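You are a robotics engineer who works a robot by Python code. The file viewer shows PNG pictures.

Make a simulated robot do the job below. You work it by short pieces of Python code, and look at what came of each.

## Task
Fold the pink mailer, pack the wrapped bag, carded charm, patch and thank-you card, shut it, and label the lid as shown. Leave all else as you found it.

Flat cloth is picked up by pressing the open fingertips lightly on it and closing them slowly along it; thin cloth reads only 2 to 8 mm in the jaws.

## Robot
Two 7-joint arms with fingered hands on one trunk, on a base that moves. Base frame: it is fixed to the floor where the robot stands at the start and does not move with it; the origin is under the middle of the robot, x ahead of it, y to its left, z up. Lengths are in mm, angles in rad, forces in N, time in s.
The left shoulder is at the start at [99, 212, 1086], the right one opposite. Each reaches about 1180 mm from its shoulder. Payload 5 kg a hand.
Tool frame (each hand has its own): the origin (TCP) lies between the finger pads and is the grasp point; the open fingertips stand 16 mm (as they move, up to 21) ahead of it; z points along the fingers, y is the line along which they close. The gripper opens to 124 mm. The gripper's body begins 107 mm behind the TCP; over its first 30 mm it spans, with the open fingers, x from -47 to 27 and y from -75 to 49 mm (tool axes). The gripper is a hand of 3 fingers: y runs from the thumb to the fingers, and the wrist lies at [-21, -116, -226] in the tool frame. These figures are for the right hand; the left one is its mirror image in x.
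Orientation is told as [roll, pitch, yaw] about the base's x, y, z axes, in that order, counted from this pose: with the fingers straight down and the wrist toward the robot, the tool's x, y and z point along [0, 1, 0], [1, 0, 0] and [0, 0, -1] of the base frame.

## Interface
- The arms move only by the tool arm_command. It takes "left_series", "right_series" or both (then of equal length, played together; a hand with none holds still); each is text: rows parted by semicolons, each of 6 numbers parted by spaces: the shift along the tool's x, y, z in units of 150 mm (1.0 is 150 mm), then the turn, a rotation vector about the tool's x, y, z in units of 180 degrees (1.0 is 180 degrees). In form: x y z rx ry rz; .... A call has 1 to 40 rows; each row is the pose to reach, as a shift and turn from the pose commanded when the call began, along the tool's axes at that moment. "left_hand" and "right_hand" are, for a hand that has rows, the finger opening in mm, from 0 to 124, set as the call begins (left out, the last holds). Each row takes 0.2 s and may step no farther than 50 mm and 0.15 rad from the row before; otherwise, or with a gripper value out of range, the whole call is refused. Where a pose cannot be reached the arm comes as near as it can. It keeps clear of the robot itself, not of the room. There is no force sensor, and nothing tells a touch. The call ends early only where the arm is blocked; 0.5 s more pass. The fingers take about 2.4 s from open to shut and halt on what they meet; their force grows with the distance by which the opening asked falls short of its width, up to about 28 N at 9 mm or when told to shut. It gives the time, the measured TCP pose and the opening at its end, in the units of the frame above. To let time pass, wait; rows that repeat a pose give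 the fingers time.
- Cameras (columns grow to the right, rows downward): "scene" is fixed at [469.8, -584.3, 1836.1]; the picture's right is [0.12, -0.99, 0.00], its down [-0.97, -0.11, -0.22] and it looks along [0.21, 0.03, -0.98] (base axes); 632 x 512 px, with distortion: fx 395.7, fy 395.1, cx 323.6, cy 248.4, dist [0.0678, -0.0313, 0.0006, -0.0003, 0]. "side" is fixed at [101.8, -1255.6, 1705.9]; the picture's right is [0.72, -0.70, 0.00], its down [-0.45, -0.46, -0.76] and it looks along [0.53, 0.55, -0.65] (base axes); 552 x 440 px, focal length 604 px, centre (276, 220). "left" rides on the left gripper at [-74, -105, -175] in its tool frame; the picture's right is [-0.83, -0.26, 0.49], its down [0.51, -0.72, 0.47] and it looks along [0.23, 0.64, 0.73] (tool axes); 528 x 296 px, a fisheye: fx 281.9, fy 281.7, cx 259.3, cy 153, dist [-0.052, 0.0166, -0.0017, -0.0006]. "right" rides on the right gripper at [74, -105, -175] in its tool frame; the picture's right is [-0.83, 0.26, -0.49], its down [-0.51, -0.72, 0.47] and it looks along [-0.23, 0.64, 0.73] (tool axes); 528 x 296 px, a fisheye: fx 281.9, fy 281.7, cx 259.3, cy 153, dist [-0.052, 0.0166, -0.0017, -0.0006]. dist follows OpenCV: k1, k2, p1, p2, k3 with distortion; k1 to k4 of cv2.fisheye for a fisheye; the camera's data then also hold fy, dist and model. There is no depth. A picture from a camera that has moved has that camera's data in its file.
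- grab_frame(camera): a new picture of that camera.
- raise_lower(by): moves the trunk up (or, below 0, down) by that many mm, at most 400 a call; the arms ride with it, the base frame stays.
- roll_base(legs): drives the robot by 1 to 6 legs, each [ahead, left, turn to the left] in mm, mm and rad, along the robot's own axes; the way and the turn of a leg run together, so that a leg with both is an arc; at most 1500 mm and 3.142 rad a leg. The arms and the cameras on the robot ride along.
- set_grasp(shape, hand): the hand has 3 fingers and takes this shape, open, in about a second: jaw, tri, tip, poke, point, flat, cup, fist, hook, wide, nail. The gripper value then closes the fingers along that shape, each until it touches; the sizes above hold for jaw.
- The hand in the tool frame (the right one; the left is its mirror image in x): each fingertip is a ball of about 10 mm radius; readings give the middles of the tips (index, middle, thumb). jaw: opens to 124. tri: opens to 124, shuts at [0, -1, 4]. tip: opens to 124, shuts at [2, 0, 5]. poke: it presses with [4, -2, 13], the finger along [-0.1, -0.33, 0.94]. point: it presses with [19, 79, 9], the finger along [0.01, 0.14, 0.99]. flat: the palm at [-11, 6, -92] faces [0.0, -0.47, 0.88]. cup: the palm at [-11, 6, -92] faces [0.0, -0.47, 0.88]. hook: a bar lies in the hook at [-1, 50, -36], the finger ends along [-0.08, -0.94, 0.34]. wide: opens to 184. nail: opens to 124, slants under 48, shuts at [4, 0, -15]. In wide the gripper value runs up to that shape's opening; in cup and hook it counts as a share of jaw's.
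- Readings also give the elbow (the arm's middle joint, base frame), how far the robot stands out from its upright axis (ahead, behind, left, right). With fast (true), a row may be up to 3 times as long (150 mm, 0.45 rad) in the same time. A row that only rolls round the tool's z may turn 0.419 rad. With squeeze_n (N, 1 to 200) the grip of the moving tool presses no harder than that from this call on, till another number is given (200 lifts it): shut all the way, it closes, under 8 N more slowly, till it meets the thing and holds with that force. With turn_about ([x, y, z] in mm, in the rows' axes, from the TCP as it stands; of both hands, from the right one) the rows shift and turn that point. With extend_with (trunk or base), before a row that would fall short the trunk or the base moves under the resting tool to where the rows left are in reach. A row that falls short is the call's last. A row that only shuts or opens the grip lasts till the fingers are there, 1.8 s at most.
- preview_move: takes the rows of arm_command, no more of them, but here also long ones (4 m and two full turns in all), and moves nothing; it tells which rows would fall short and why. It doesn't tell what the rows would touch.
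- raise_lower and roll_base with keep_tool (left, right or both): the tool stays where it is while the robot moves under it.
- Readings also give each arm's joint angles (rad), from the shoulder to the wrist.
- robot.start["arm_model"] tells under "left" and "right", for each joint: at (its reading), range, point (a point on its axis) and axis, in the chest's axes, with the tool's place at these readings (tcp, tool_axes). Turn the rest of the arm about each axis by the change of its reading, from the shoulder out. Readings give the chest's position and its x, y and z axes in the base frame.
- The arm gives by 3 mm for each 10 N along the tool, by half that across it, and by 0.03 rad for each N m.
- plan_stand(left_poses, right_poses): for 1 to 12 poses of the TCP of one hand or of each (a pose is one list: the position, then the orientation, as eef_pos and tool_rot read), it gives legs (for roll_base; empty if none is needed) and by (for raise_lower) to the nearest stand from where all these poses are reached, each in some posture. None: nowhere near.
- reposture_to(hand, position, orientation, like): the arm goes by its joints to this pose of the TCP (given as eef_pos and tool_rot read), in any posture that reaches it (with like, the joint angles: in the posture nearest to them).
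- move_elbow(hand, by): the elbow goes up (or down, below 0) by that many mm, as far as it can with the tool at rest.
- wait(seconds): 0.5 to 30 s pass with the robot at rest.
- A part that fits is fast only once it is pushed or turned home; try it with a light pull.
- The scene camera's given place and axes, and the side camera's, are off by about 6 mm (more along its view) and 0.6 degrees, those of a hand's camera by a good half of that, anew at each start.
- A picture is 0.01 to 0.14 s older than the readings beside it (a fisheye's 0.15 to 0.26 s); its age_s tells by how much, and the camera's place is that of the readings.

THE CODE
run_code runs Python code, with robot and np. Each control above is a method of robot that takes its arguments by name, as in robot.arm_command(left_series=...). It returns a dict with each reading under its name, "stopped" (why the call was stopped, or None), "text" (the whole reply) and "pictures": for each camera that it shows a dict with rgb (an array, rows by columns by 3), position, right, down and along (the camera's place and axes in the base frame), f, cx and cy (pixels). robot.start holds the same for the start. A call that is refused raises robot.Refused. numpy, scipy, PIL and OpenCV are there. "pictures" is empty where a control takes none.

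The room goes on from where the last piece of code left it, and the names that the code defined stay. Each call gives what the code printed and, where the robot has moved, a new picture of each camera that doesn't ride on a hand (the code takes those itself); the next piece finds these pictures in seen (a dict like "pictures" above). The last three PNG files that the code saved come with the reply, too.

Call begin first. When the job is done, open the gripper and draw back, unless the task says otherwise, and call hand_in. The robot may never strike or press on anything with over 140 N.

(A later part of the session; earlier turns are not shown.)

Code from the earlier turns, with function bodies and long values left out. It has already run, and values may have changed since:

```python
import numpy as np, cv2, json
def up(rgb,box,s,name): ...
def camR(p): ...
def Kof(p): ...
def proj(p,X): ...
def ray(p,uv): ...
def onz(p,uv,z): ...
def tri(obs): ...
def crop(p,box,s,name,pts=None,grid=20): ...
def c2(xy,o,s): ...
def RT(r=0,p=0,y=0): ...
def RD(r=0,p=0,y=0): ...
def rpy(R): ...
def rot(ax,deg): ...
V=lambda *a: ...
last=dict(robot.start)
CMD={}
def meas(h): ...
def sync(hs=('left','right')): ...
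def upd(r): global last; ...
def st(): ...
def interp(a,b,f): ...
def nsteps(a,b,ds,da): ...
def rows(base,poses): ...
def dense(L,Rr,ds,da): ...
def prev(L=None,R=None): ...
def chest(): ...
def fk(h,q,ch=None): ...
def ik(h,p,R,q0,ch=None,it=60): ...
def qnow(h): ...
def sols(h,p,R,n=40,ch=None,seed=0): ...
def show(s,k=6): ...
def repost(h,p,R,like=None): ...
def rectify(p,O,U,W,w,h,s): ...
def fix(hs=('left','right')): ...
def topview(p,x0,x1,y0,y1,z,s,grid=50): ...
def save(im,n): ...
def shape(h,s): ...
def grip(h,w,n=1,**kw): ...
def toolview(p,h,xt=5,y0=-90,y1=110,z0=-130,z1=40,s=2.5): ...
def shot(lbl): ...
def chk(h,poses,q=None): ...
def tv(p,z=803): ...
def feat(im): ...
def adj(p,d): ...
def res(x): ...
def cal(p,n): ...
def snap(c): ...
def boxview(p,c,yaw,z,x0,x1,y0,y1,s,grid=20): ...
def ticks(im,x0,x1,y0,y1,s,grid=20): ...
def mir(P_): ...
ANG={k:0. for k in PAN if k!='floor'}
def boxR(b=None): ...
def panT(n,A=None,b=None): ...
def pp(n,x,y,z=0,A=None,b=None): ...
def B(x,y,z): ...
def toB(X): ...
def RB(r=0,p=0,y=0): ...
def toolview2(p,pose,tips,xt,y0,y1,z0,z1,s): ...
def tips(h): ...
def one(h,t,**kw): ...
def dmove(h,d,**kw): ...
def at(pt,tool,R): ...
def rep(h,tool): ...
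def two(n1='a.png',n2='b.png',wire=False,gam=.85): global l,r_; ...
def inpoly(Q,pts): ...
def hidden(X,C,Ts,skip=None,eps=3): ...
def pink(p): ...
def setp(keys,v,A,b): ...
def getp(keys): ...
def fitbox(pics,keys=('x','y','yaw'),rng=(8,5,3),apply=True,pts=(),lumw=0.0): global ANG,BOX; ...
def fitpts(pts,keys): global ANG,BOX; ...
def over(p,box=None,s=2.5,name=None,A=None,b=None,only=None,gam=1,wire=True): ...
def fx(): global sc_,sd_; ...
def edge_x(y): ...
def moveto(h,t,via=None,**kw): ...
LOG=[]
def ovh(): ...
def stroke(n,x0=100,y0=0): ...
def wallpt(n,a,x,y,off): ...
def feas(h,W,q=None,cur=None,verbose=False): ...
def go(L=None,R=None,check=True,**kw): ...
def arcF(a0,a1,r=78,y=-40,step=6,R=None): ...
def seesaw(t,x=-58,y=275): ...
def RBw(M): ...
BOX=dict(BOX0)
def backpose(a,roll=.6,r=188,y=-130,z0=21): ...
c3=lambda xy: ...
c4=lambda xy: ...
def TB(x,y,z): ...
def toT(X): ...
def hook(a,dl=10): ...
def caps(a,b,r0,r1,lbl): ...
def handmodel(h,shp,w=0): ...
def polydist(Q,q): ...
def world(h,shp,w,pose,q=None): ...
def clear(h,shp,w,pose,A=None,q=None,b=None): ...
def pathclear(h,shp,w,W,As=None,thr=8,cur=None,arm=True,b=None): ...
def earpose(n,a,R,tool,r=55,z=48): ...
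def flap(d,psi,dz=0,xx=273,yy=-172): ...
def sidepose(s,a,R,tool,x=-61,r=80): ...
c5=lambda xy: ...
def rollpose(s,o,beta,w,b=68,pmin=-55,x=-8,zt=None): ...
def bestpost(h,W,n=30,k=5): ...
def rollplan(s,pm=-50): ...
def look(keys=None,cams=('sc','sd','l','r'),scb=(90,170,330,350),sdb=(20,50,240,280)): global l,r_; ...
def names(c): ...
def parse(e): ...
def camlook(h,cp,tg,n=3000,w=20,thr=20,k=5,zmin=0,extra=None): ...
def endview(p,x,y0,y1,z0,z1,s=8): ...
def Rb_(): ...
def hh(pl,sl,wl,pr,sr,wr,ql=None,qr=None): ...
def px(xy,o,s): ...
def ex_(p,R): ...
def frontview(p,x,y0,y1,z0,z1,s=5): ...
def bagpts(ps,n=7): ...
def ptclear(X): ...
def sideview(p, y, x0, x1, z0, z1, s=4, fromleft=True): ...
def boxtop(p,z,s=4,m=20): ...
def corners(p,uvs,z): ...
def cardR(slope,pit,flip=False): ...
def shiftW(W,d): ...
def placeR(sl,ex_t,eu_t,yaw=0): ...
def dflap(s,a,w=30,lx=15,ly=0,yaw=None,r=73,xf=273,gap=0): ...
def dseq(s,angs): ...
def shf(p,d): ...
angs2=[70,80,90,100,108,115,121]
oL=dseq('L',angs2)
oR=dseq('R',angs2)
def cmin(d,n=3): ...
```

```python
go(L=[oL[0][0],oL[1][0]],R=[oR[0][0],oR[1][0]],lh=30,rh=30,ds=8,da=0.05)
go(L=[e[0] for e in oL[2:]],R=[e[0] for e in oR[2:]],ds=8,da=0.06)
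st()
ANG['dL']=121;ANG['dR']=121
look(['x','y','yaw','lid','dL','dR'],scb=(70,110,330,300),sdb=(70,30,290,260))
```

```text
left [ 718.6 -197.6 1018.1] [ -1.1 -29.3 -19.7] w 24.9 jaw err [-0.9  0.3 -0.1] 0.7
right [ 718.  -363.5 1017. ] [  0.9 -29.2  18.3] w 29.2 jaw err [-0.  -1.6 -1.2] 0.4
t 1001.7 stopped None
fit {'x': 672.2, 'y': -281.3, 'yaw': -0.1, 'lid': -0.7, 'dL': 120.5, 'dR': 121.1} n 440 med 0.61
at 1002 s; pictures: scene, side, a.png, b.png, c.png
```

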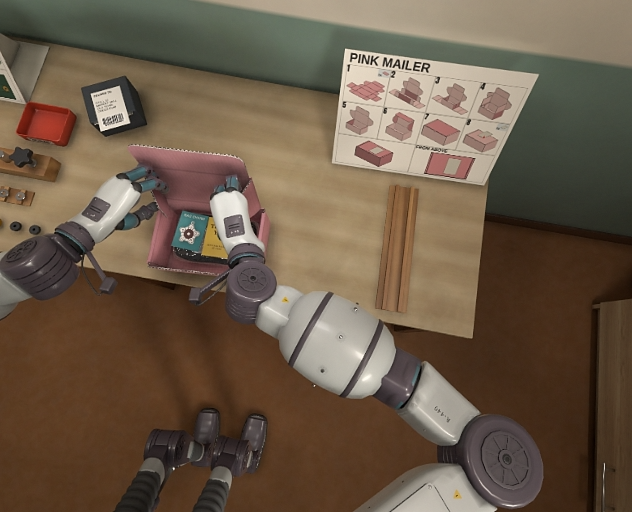

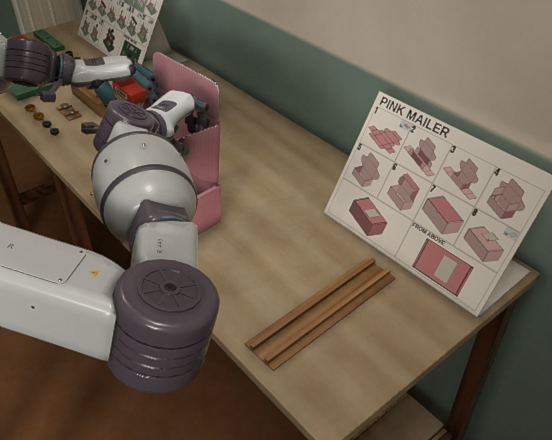

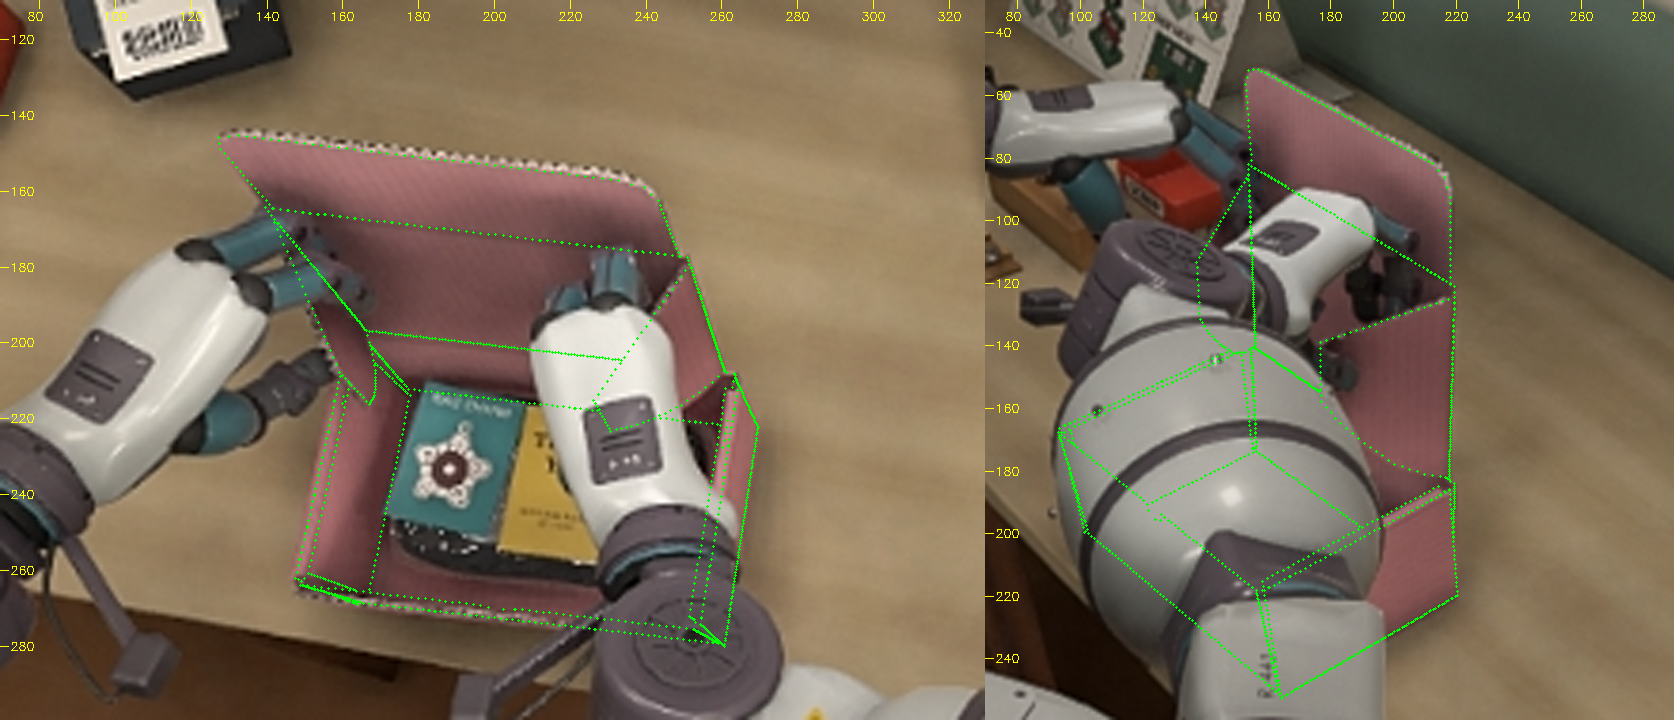

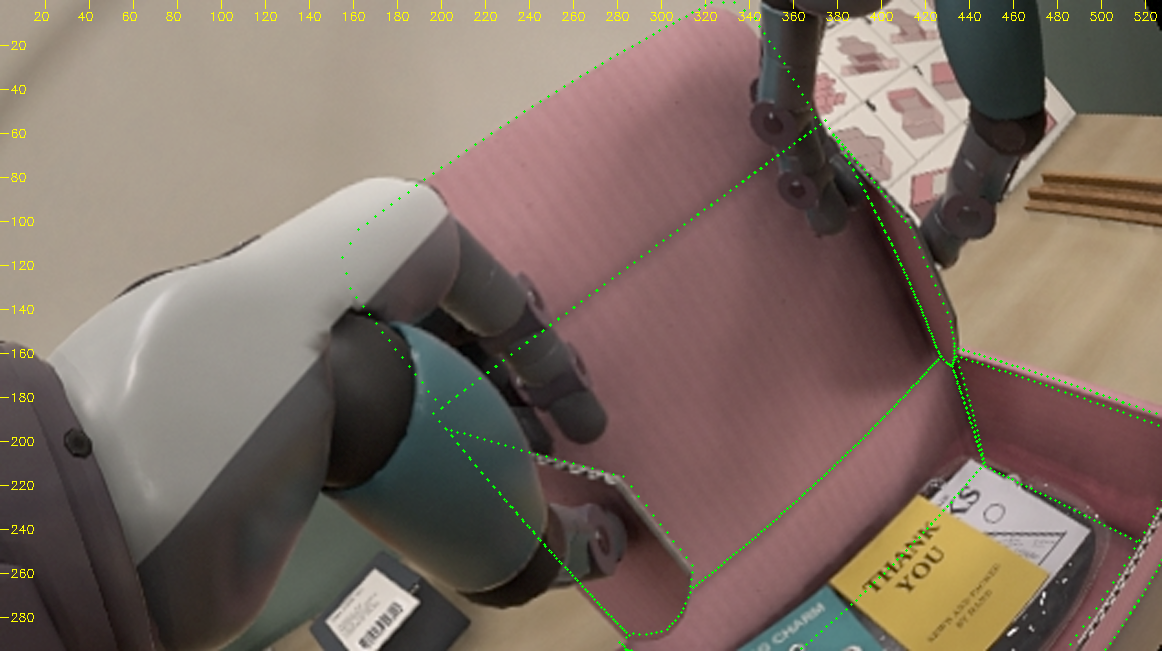

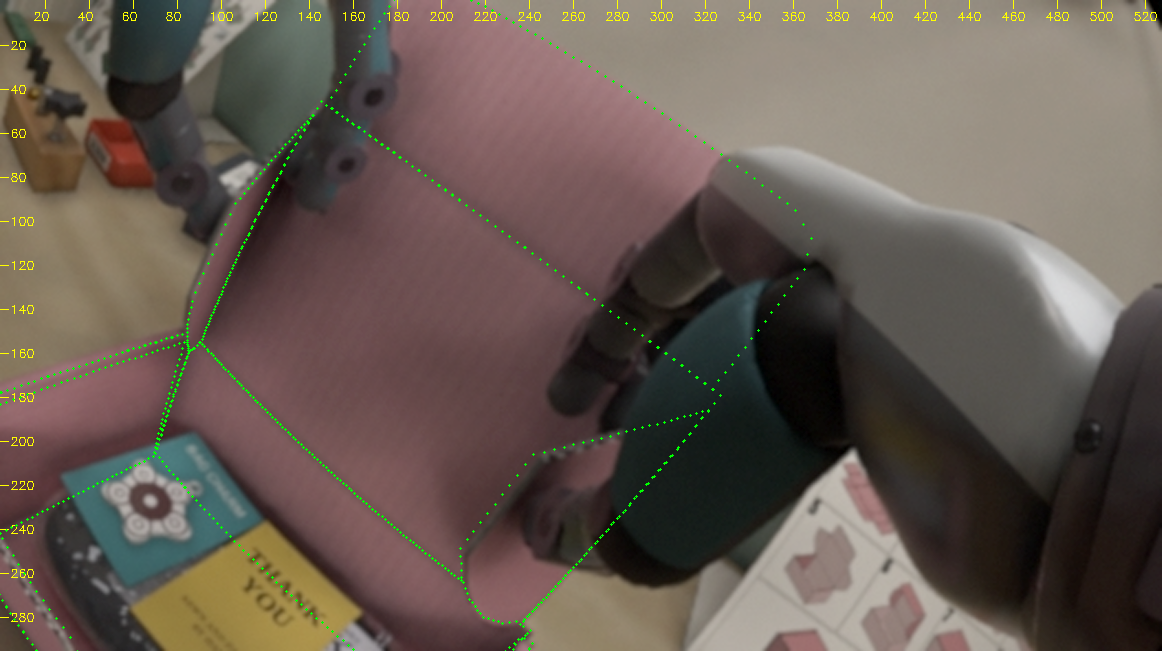

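```python
sh=V(-3,0,0)
go(L=[shf(oL[i][0],sh) for i in (4,3,2,1)],R=[shf(oR[i][0],sh) for i in (4,3,2,1)],lh=42,rh=42,ds=8,da=0.07)
ANG['dL']=83;ANG['dR']=83
UL=[shf(oL[1][0],V(-10,0,70)),(V(600,-40,1150),RD(0,-20,-60))]
UR=[shf(oR[1][0],V(-10,0,70)),(V(600,-540,1150),RD(0,-20,60))]
pathclear('right','jaw',42,UR,thr=3);pathclear('left','jaw',42,UL,thr=3)
go(L=UL[:1],R=UR[:1],ds=12)
go(L=UL[1:],R=UR[1:])
st()
look(['x','y','yaw','lid','dL','dR','tuck'],scb=(70,110,330,300),sdb=(70,30,290,260))
```

```text
right clear: 
left clear: middletip/dL 3@0
left [ 600.3  -39.7 1149.3] [ -0.3 -20.3 -60.4] w 42.6 jaw err [ 0.3  0.3 -0.7] 0.7
right [ 599.9 -539.9 1148.7] [  0.1 -20.1  60. ] w 42.3 jaw err [-0.1  0.1 -1.3] 0.1
t 1008.2 stopped None
fit {'x': 670.2, 'y': -279.1, 'yaw': -0.0, 'lid': 0.3, 'dL': 82.9, 'dR': 77.9, 'tuck': 3.6} n 824 med 0.61
at 1008 s; pictures: scene, side, a.png, b.png, c.png
```

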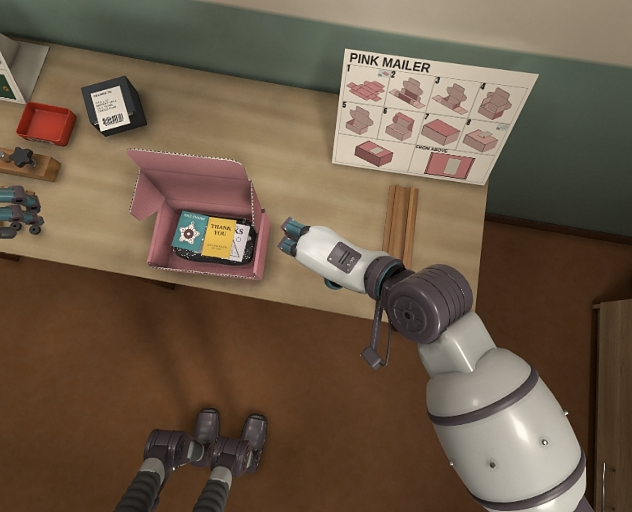

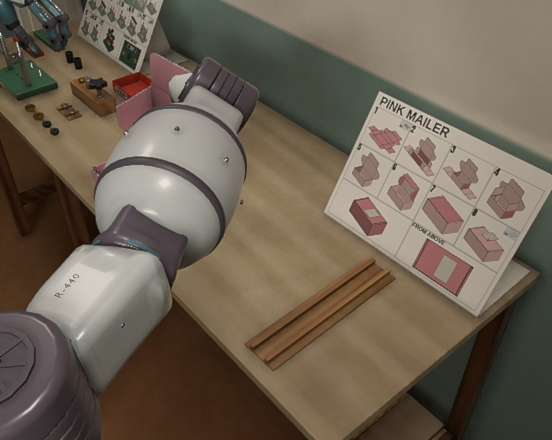

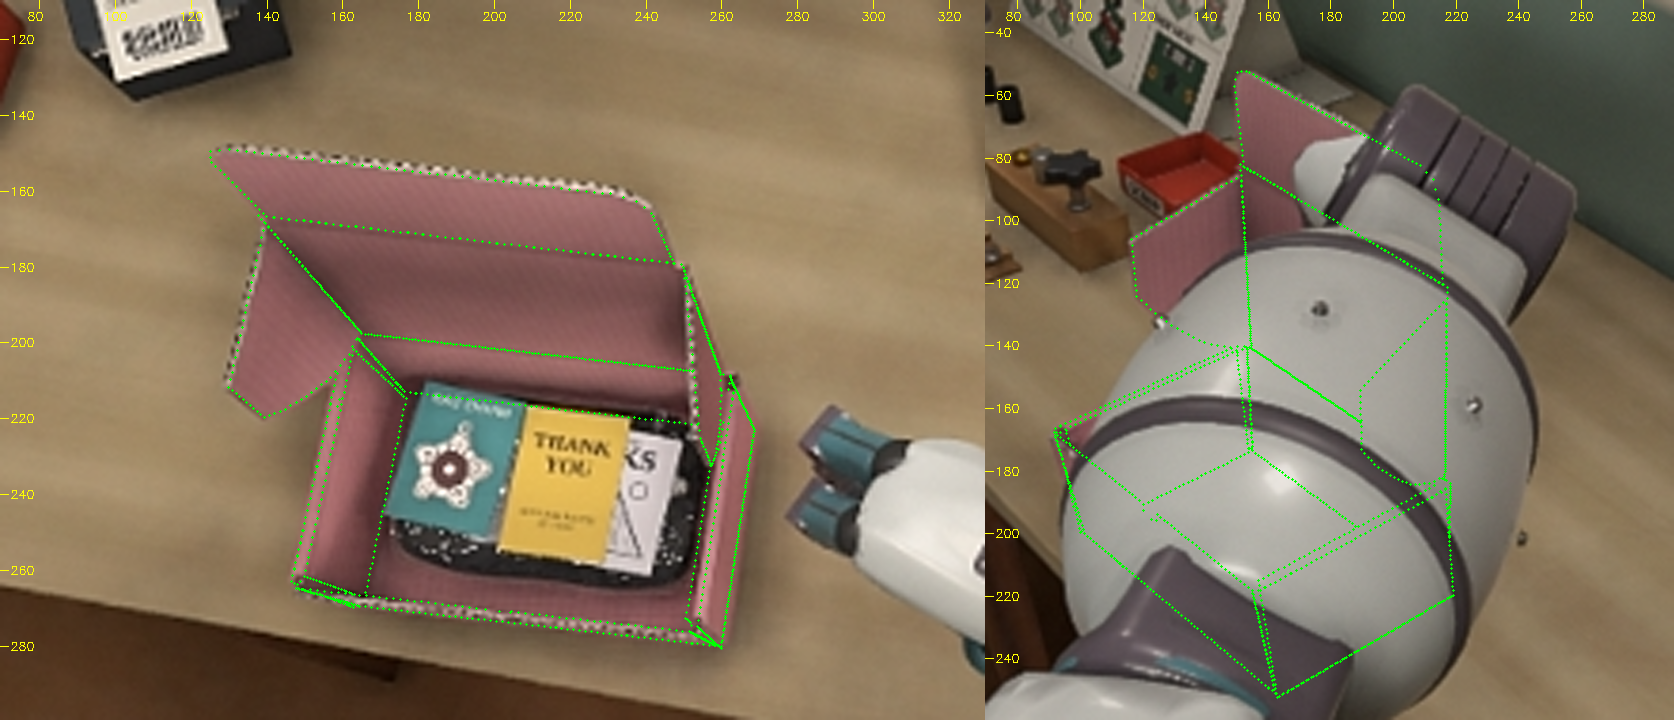

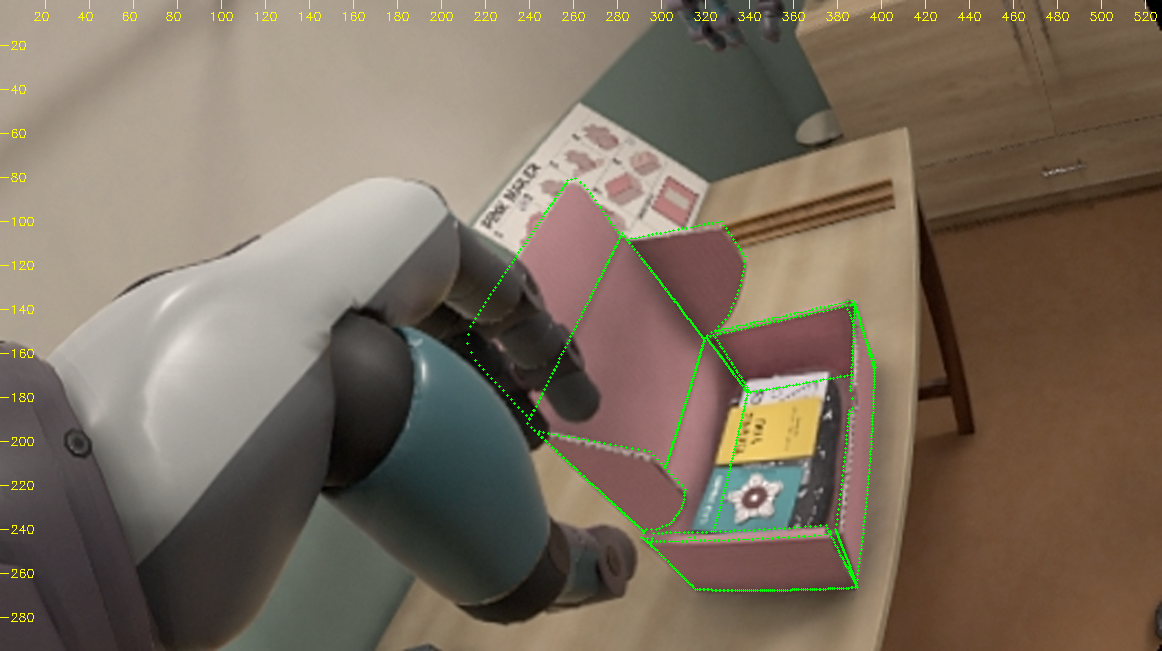

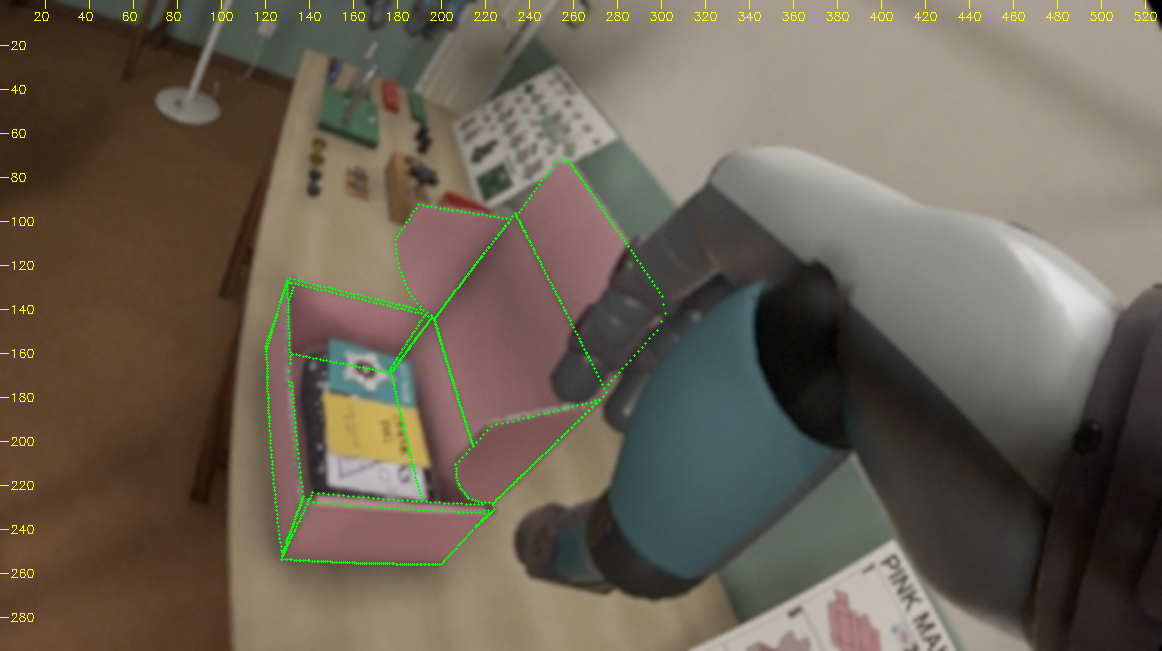

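```python
ANG['dL']=82;ANG['dR']=78;ANG['tuck']=3
def pframe(n,x,y,A):
    o=pp(n,x,y,0,A); ex=pp(n,x+1,y,0,A)-o; ey=pp(n,x,y+1,0,A)-o; ez=pp(n,x,y,1,A)-o
    return o,ex,ey,ez
o,ex,ey,ez=pframe('tuck',380,0,ANG); print(o,ex,ey,ez)
def tuckpinch(tau,lam,psi,y0,xf=380,rel=0,flip=False):
    A=dict(ANG);A['tuck']=tau;A['lid']=lam
    o,ex,ey,ez=pframe('tuck',xf,y0,A)
    # tool z toward the crease, tool y from inner face (thumb) to outer face (fingers)
    z=-ex; y=-ez if not flip else ez; x=np.cross(y,z)
    R=np.c_[x,y,z]
    R=rot(ey,rel)@rot(ez,psi)@R
    return (o-R@V(0,0,4),R),A
for psi in (0,20,-20,40,-40,60,-60):
  for h,y0 in (('right',-20),('left',20)):
    S=[tuckpinch(t,min(5,t/4),psi,y0) for t in (3,15,30,45,60,75,85,95)]
    W=[s[0] for s in S]
    W=[(W[0][0]-W[0][1][:,2]*60,W[0][1])]+W
    print(h,psi,np.round(np.degrees(rpy(W[1][1]))),end=' ')
    f=feas(h,W,verbose=True)
    if f: print('     ',[cmin({k:v for k,v in clear(h,'jaw',2,s[0],s[1]).items() if k[1]!='tuck'},1) for s in S[-3:]])
```

```text
[ 772.1 -279.1 1102.4] [ 0. -0.  1.] [0. 1. 0.] [-1.  0.  0.]
right 0 [ 0.  2. -0.] right ok margin 0.00 lowest elbow 1177 [1.77, 0.52, -2.23, 1.95, -1.13, -2.01, 2.01]
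      [[('middletip', 'lid', 43.1)], [('indextip', 'lid', 43.1)], [('wrist', 'F', 35.3)]]
left 0 [-0.  2. -0.] left ok margin 0.04 lowest elbow 1135 [1.67, 0.45, -2.1, 1.9, -1.16, -1.96, 1.89]
      [[('middletip', 'lid', 43.1)], [('indextip', 'lid', 43.1)], [('wrist', 'F', 35.3)]]
right 20 [-20.   2.  -0.] right ok margin 0.00 lowest elbow 1061 [1.46, 0.49, -1.82, 1.87, -1.27, -2.01, 1.63]
      [[('indextip', 'lid', 40.5)], [('indextip', 'lid', 40.5)], [('cam', 'F', 12.4)]]
left 20 [-20.   2.  -0.] left ok margin 0.25 lowest elbow 1044 [1.32, 0.7, -1.63, 1.93, -1.53, -1.32, 2.13]
      [[('middletip', 'lid', 37.8)], [('middletip', 'lid', 37.8)], [('wrist', 'F', 14.8)]]
right -20 [20.  2. -0.] right ok margin 0.23 lowest elbow 1122 [1.55, 0.78, -1.92, 1.95, -1.47, -1.48, 2.26]
      [[('middletip', 'lid', 37.8)], [('middletip', 'lid', 37.8)], [('wrist', 'F', 14.8)]]
left -20 [20.  2. -0.] left ok margin 0.00 lowest elbow 1038 [1.42, 0.38, -1.77, 1.8, -1.3, -2.01, 1.55]
      [[('indextip', 'lid', 40.5)], [('indextip', 'lid', 40.5)], [('cam', 'F', 12.4)]]
right 40 [-40.   2.  -0.] infeasible right waypoint 5 [2.49, -0.18, -2.57, 2.02, 0.86, -2.01, 2.45]
left 40 [-40.   2.  -0.] left ok margin 0.23 lowest elbow 934 [0.88, 0.69, -0.99, 1.86, -2.15, -0.74, 2.77]
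      [[('middletip', 'lid', 33.3)], [('wrist', 'oL', 31.1)], [('wrist', 'oL', 3.3)]]
right -40 [40.  2. -0.] right ok margin 0.22 lowest elbow 1043 [1.15, 0.87, -1.34, 1.86, -1.97, -0.98, 2.78]
      [[('middletip', 'lid', 33.3)], [('wrist', 'oR', 31.1)], [('wrist', 'oR', 3.3)]]
left -40 [40.  2. -0.] infeasible left waypoint 5 [2.48, -0.32, -2.57, 1.91, 0.98, -2.01, 2.46]
right 60 [-60.   2.  -0.] infeasible right waypoint 5 [2.48, -0.27, -2.57, 1.84, 1.11, -2.01, 2.16]
left 60 [-60.   2.  -0.] left ok margin 0.35 lowest elbow 843 [0.62, 0.31, -0.33, 1.72, -0.47, 0.76, 1.09]
      [[('palm', 'dL', 20.1)], [('palm', 'dL', 8.2)], [('palm', 'dL', -2.5)]]
right -60 [60.  2. -0.] right ok margin 0.00 lowest elbow 1265 [2.0, 0.66, -2.47, 1.7, 1.42, 1.57, -0.07]
      [[('palm', 'dR', 17.4)], [('palm', 'dR', 5.2)], [('palm', 'dR', -5.2)]]
left -60 [60.  2. -0.] infeasible left waypoint 5 [2.48, -0.4, -2.57, 1.71, 1.22, -2.01, 2.13]
at 1008 s; pictures: none, as the robot has not moved
```

```python
taus=[3,12,21,30,40,50,60,70,80,87,93]
def tseq(taus,psi=9,y0=0):
    out=[]
    for t in taus:
        lam=0.3+min(5,(t-3)/5); lag=max(0,(t-50))*0.2
        (p,R),A=tuckpinch(t,lam,psi,y0)
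        (p2,R2),_=tuckpinch(t-lag,lam,psi,y0)
        o=p+R@V(0,0,4)
        out.append(((o-R2@V(0,0,4),R2),A))
    return out
TS=tseq(taus); WT=[s[0] for s in TS]
AT=[(V(680,-170,1200),RD(-5,0,-25)),(WT[0][0]+V(0,0,62),WT[0][1])]
print(feas('left',AT+WT,verbose=True))
pathclear('left','jaw',30,AT,thr=10)
pathclear('left','jaw',2,WT,As=[s[1] for s in TS],thr=25,cur=AT[-1])
for p in WT[::2]: print(np.round(p[0],1),np.round(np.degrees(rpy(p[1])),1), str(hh(p,'jaw',2,CMD['right'],'jaw',42)))
```

```text
left ok margin 0.27 lowest elbow 1119 [1.61, 0.56, -1.95, 2.02, -1.1, -1.68, 1.92]
True
left clear: 
left clear: middletip/tuck -1@0, indextip/tuck -1@0, thumbtip/tuck -0@10, index2/tuck 5@0, thumb2/tuck 7@10, middle2/tuck 10@0, index1/tuck 19@2
[ 772.4 -278.4 1106.4] [-9.   2.1 -0. ] (np.float64(179.90477366556502), 'cam', 'middle1')
[ 741.4 -278.4 1103.6] [ -9.  -19.5  -0. ] (np.float64(156.5000334409133), 'cam', 'index1')
[ 719.9 -278.4 1093.5] [ -9.  -39.9  -0. ] (np.float64(170.4024499406335), 'cam', 'index2')
[ 707.  -278.4 1078.3] [ -9.  -57.9  -0. ] (np.float64(195.77332050338717), 'cam', 'indextip')
[ 700.1 -278.4 1059.6] [ -9.  -73.9  -0. ] (np.float64(213.02824922441812), 'index1', 'index2')
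[ 699.2 -278.4 1046.7] [ -9.  -84.3  -0. ] (np.float64(218.80306667444182), 'index1', 'indextip')
at 1008 s; pictures: none, as the robot has not moved
```

```python
go(L=AT,lh=30)
fix(['left'])
go(L=[WT[0]],ds=12)
st(); print(tips('left'))
look(['x','y','yaw','lid','tuck'],scb=(70,110,330,300),sdb=(70,30,290,260))
```

```text
left [ 771.7 -279.  1107.7] [-8.9  2.1 -0.1] w 30.7 jaw err [-0.7 -0.6  1.3] 0.1
right [ 599.1 -539.7 1149.4] [  0.  -20.   60.1] w 42.3 jaw err [-0.9  0.3 -0.6] 0.1
t 1013.7 stopped None
[[ 795.3 -288.5 1103.9]
 [ 796.6 -264.2 1099.7]
 [ 745.8 -279.9 1104.3]]
fit {'x': 671.5, 'y': -281.0, 'yaw': -0.1, 'lid': 1.6, 'tuck': 1.9} n 618 med 0.81
at 1014 s; pictures: scene, side, a.png, b.png, c.png
```

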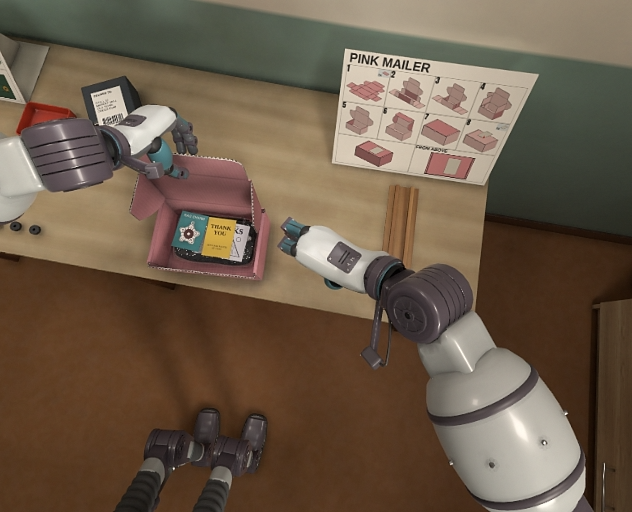

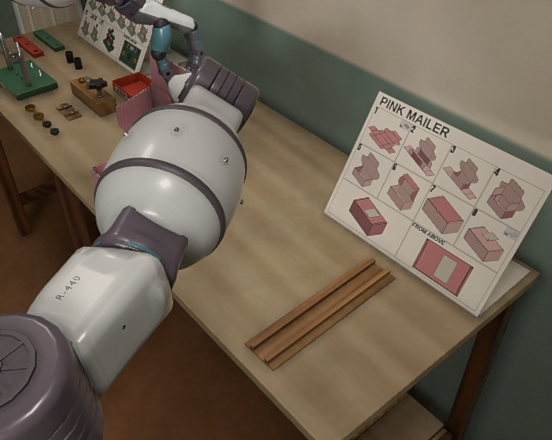

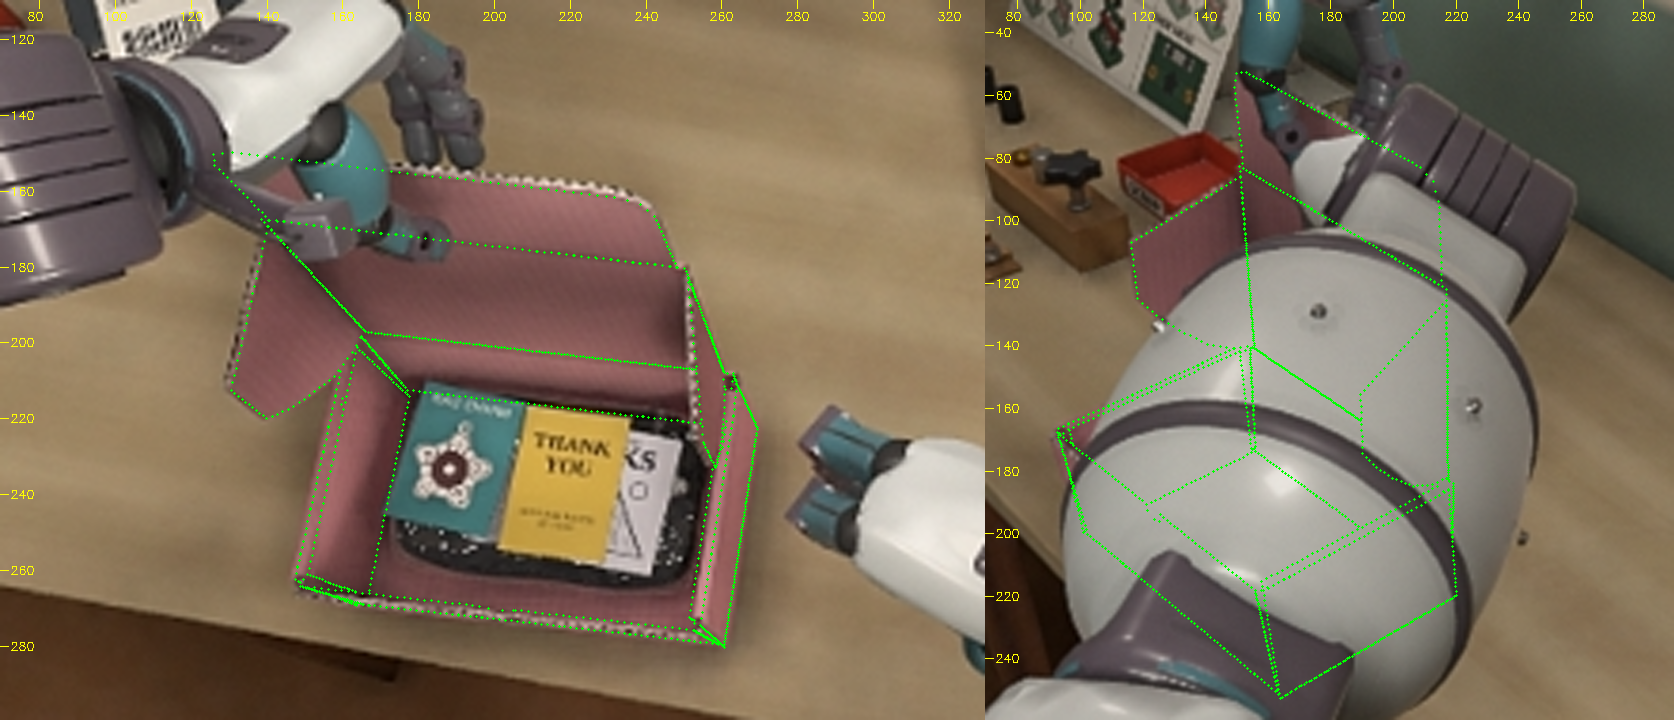

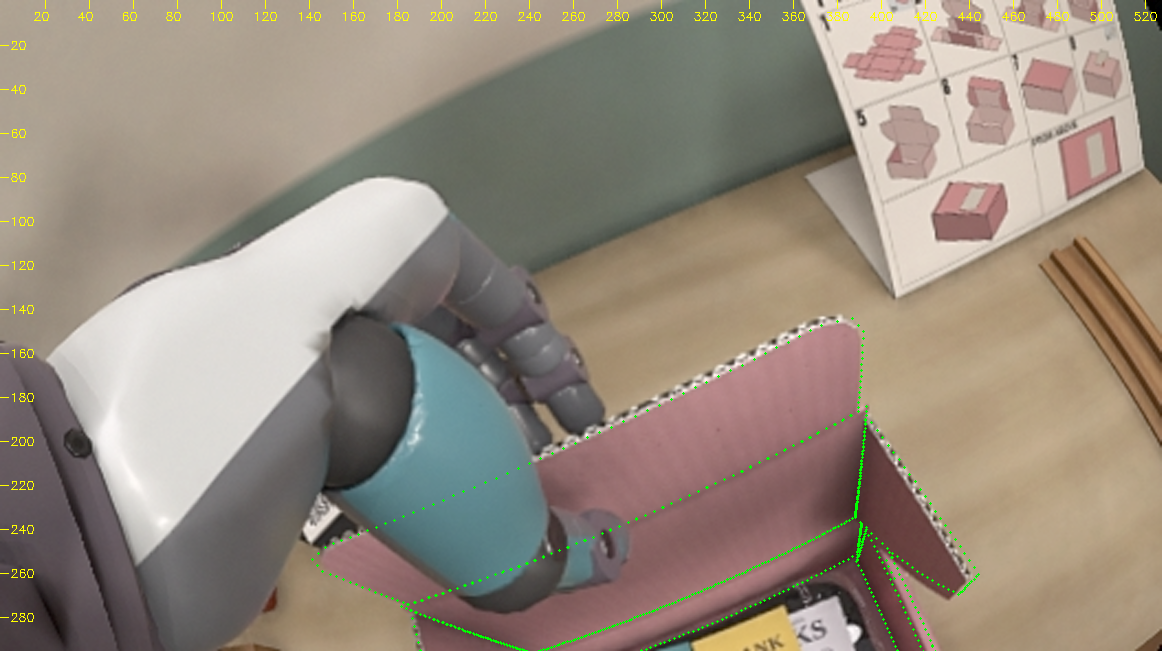

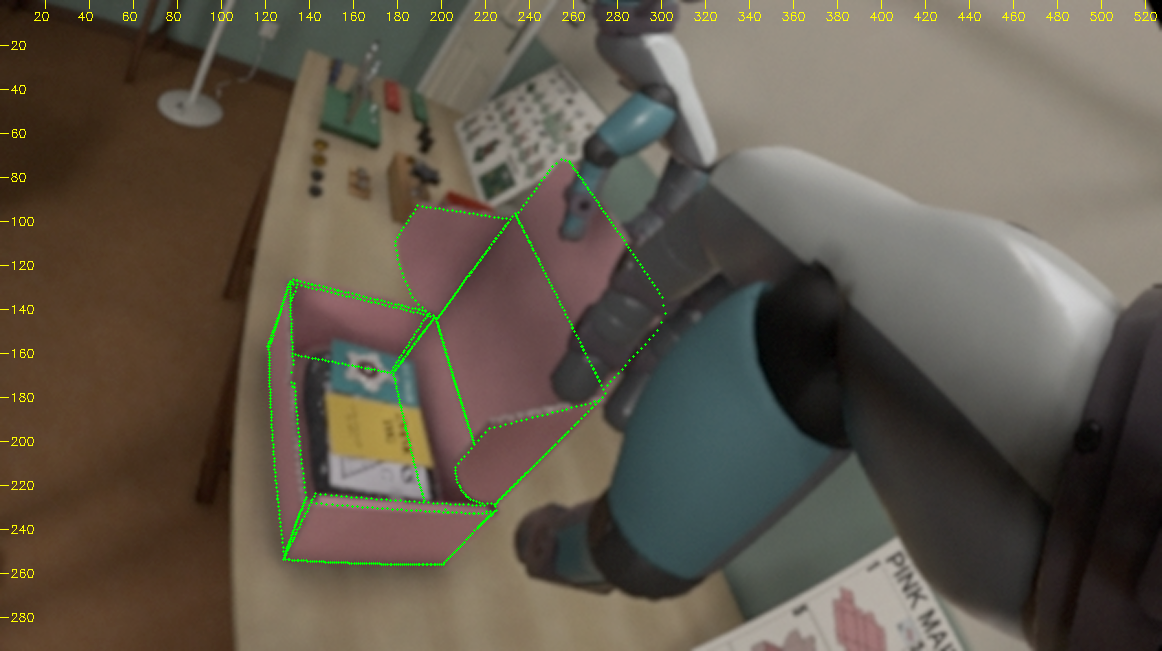

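```python
grip('left',0,n=2,squeeze_n=20)
print(last['left_fingertips'])
go(L=WT[1:6],ds=6,da=0.06)
st(); print(last['left_fingertips'])
ANG['tuck']=50;ANG['lid']=5
look(['x','y','yaw','lid','tuck'],scb=(70,110,330,300),sdb=(70,30,290,260))
```

```text
[[-7.1, 6.7, 3.7], [15.4, 7.2, 3.7], [-0.4, -10.5, 3.1]]
left [ 709.5 -278.1 1095.3] [ -9.5 -50.    0.5] w 1.3 jaw err [-3.2  0.3  8.9] 0.3
right [ 598.3 -538.9 1150.5] [  0.  -19.9  60. ] w 42.3 jaw err [-1.7  1.1  0.5] 0.1
t 1020.4 stopped None
[[-9.8, 9.2, 4.8], [14.1, 9.6, 5.3], [-0.7, -8.2, 1.7]]
fit {'x': 673.1, 'y': -281.5, 'yaw': 0.1, 'lid': 12.3, 'tuck': 25.8} n 505 med 0.59
at 1020 s; pictures: scene, side, a.png, b.png, c.png
```

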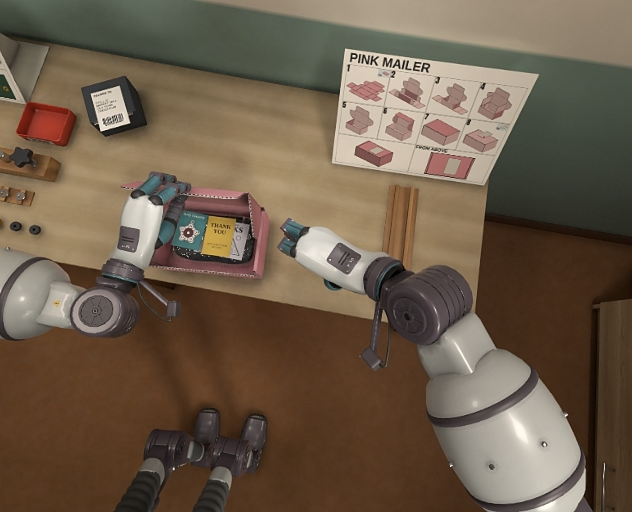

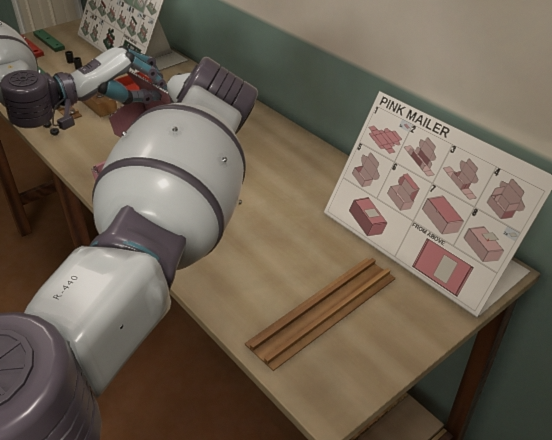

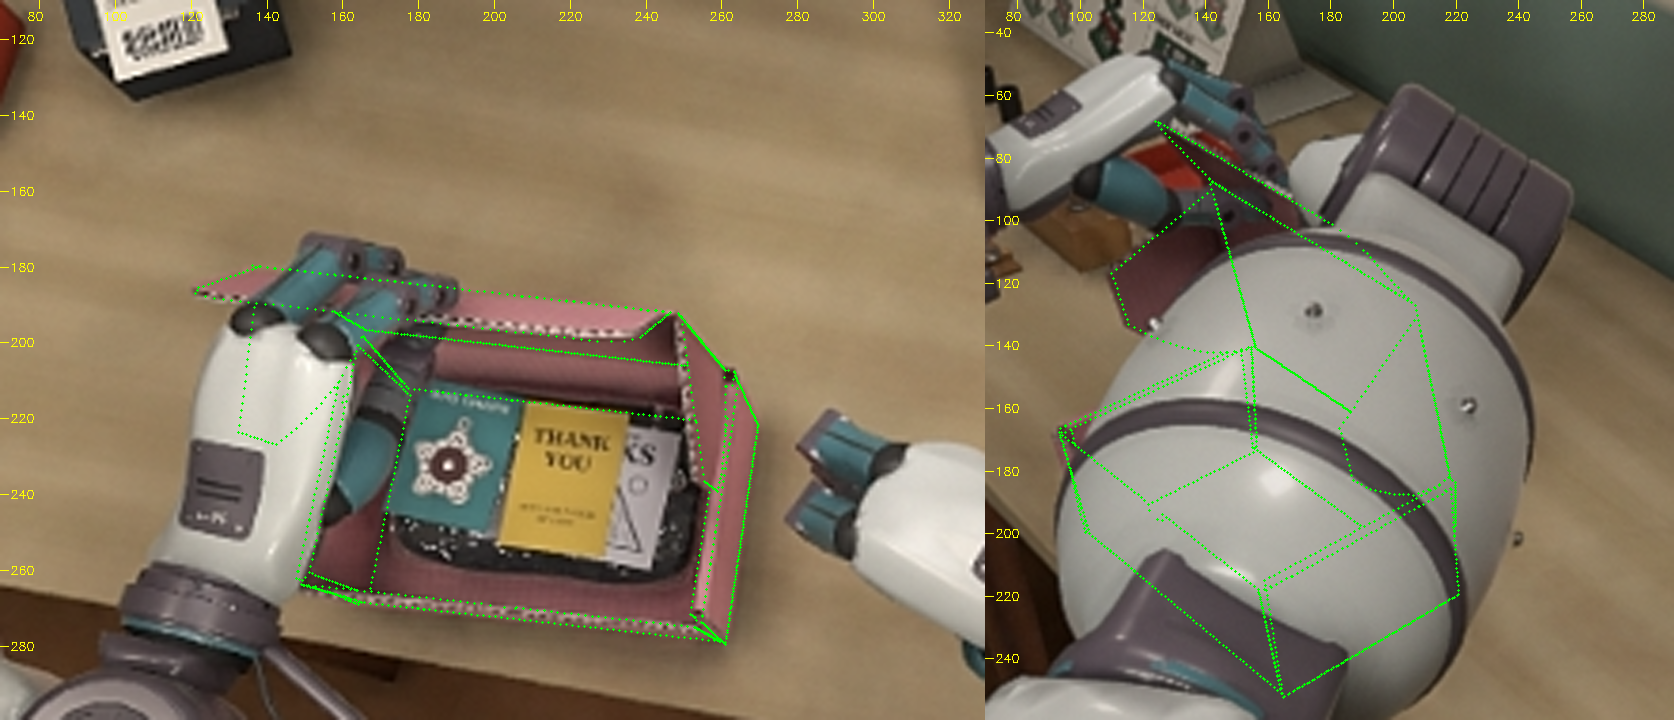

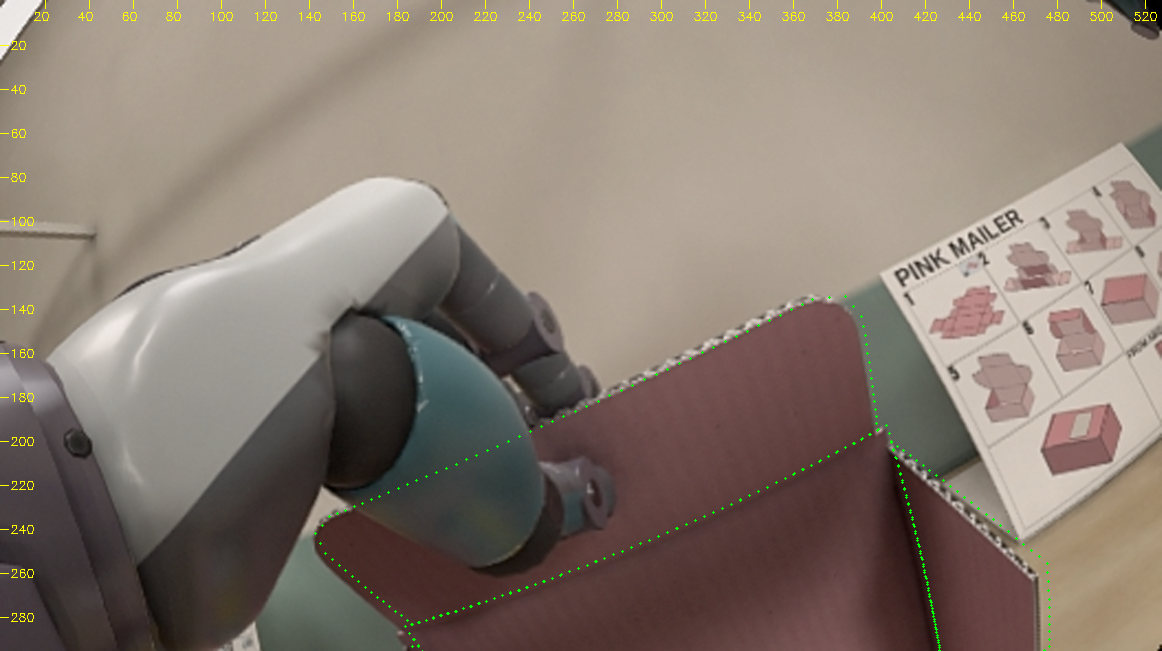

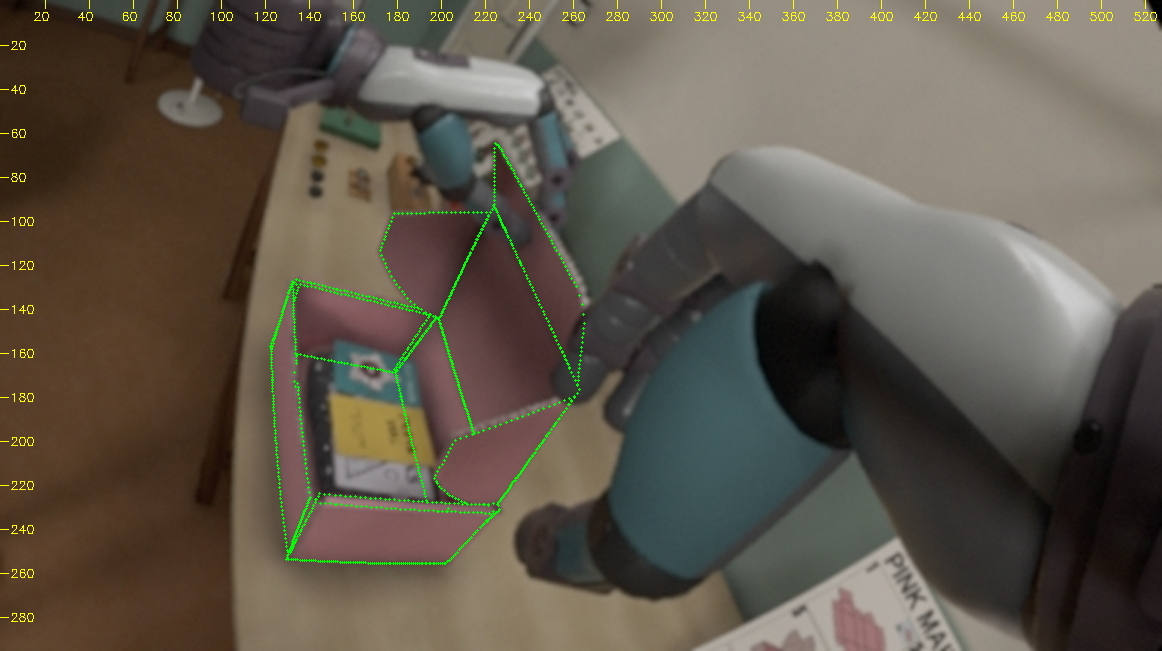

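```python
print(last['text'][:2500])
print(LOG[-3:] if isinstance(LOG,list) else type(LOG))
print(np.round(CMD['left'][0],1), meas('left')[0])
```

```text
taken
["clock: 1013.7\nleft_eef_pos: [771.7, -279.0, 1107.7]\nleft_tool_rot: [-0.156, 0.036, -0.001]\nleft_width: 30.7\nleft_shape: jaw\nleft_fingertips: [[-8.9, 23.7, 4.4], [15.7, 25.2, 4.7], [-0.2, -25.8, 4.4]]\nleft_joint angles: [1.957, 0.555, -1.435, 1.813, 1.037, -1.388, 1.344]\nleft_elbow: [502.1, 185.7, 1276.7]\nright_eef_pos: [599.1, -539.7, 1149.4]\nright_tool_rot: [0.0, -0.349, 1.049]\nright_width: 42.3\nright_shape: jaw\nright_fingertips: [[8.4, 29.4, 5.8], [-15.8, 30.1, 4.7], [0.9, -32.2, 3.6]]\nright_joint angles: [2.147, 1.478, -1.651, 2.084, 2.182, -0.773, -0.677]\nright_elbow: [140.4, -924.2, 1292.4]\nleft joints allow a turn about the tool's z of: [3.84, -2.094]\ntrunk travel left (down, up): [-472.0, 92.0]\nrobot x, y, heading: [9.7, -244.5, -0.013]\nstands out: [838.0, 260.0, 512.0, 765.0]\nchest position: [51.4, -242.4, 1287.3]\nchest axes: [[0.9177, -0.0121, -0.3971], [0.0133, 0.9999, 0.0001], [0.3971, -0.0053, 0.9178]]", "clock: 1016.3\nleft_eef_pos: [772.3, -278.7, 1108.1]\nleft_tool_rot: [-0.156, 0.036, -0.001]\nleft_width: 0.5\nleft_shape: jaw\nleft_fingertips: [[-7.1, 6.7, 3.7], [15.4, 7.2, 3.7], [-0.4, -10.5, 3.1]]\nleft_joint angles: [1.957, 0.557, -1.433, 1.815, 1.037, -1.388, 1.342]\nleft_elbow: [501.6, 187.1, 1275.0]\nright_eef_pos: [599.1, -539.6, 1149.2]\nright_tool_rot: [0.003, -0.348, 1.049]\nright_width: 42.3\nright_shape: jaw\nright_fingertips: [[8.4, 29.4, 5.8], [-15.8, 30.1, 4.7], [0.9, -32.2, 3.6]]\nright_joint angles: [2.145, 1.478, -1.651, 2.084, 2.182, -0.773, -0.677]\nright_elbow: [140.4, -924.2, 1292.4]\nleft joints allow a turn about the tool's z of: [3.84, -2.094]\ntrunk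 travel left (down, up): [-472.0, 92.0]\nrobot x, y, heading: [9.7, -244.5, -0.013]\nstands out: [825.0, 260.0, 513.0, 765.0]\nchest position: [51.3, -242.3, 1287.3]\nchest axes: [[0.9177, -0.0122, -0.3971], [0.0132, 0.9999, 0.0], [0.397, -0.0052, 0.9178]]", "clock: 1020.4\nleft_eef_pos: [709.5, -278.1, 1095.3]\nleft_tool_rot: [-0.165, -0.873, 0.008]\nleft_width: 1.3\nleft_shape: jaw\nleft_fingertips: [[-9.8, 9.2, 4.8], [14.1, 9.6, 5.3], [-0.7, -8.2, 1.7]]\nleft_joint angles: [1.787, 0.634, -1.712, 2.258, -0.236, -1.534, 1.772]\nleft_elbow: [472.6, 217.2, 1202.5]\nright_eef_pos: [598.3, -538.9, 1150.5]\nright_tool_rot: [0.0, -0.347, 1.047]\nright_width: 42.3\nright_shape: jaw\nright_fingertips: [[8.4, 29.4, 5.8], [-15.8, 30.1, 4.7], [0.9, -32.2, 3.6]]\nright_joint angles: [2.142, 1.477, -1.655, 2.084, 2.182, -0.771, -0.679]\nright_elbow: [141.8, -930.0, 1291.3]\nleft joints allow a turn about the tool's z of: [2.094, -1.745]\ntrunk travel left (down, up): [-472.0, 92.0]\nrobot x, y, heading: [9.6, -244.5, -0.013]\nstands out: [730.0, 260.0, 546.0, 765.0]\nchest position: [48.3, -244.0, 1291.3]\nchest axes: [[0.9193, -0.0123, -0.3934], [0.0132, 0.9999, -0.0002], [0.3934, -0.005, 0.9193]]"]
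[ 712.7 -278.4 1086.4] [ 709.5 -278.1 1095.3]
at 1020 s; pictures: none, as the robot has not moved
```

```python
p0=meas('left')[0].copy()
go(L=[shf(CMD['left'],V(-1,0,4))],hold=2)
st(); print(meas('left')[0]-p0,last['chest position'],last['left_fingertips'])
```

```text
left [ 709.8 -278.1 1097.9] [ -9.3 -49.6   0.3] w 1.2 jaw err [-1.9  0.3  7.5] 0.4
right [ 599.  -539.5 1150.5] [  0.1 -19.9  60. ] w 42.3 jaw err [-1.   0.5  0.5] 0.2
t 1021.1 stopped None
[0.3 0.  2.6] [49.6, -242.4, 1289.5] [[-9.8, 9.2, 4.8], [15.4, 8.6, 4.5], [-0.8, -8.9, 1.8]]
at 1021 s; pictures: scene, side
```

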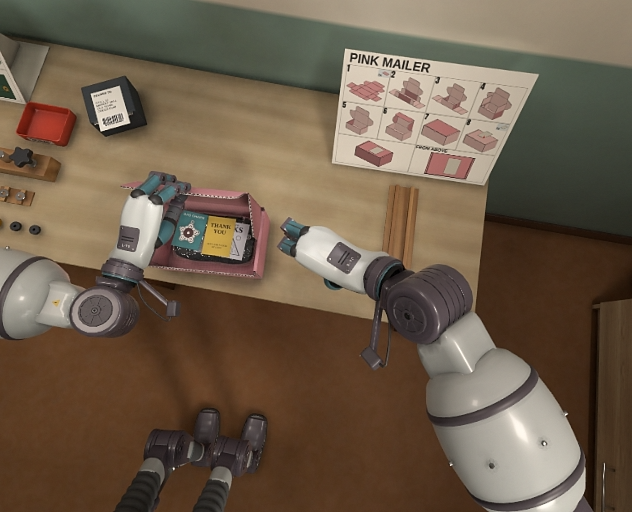

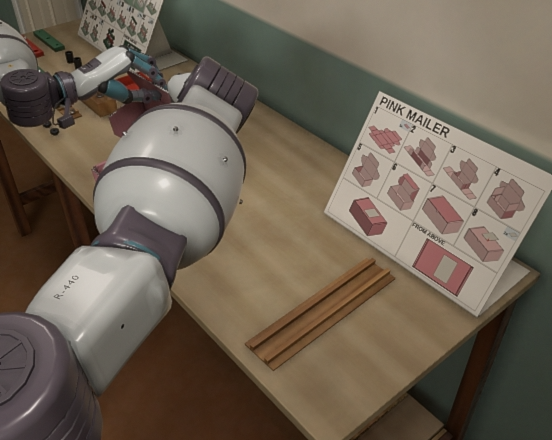

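```python
go(L=WT[5:8],ds=5,da=0.05,hold=2)
st(); print(last['left_fingertips'],last['chest position'])
ANG['tuck']=58;ANG['lid']=8
look(['x','y','yaw','lid','tuck'],scb=(70,110,330,300),sdb=(70,30,290,260))
```

```text
left [ 699.4 -279.1 1074.4] [ -9.8 -65.9   0.9] w 0.1 jaw err [-3.3 -0.7  5.2] 0.4
right [ 598.7 -539.4 1150.8] [  0.  -19.9  60. ] w 42.3 jaw err [-1.3  0.6  0.8] 0.1
t 1023.1 stopped None
[[-9.5, 6.6, 4.9], [15.4, 8.6, 4.5], [-1.2, -8.6, 3.8]] [49.3, -242.4, 1289.4]
fit {'x': 673.2, 'y': -280.6, 'yaw': 0.6, 'lid': 8.0, 'tuck': 60.7} n 513 med 0.57
at 1023 s; pictures: scene, side, a.png, b.png, c.png
```

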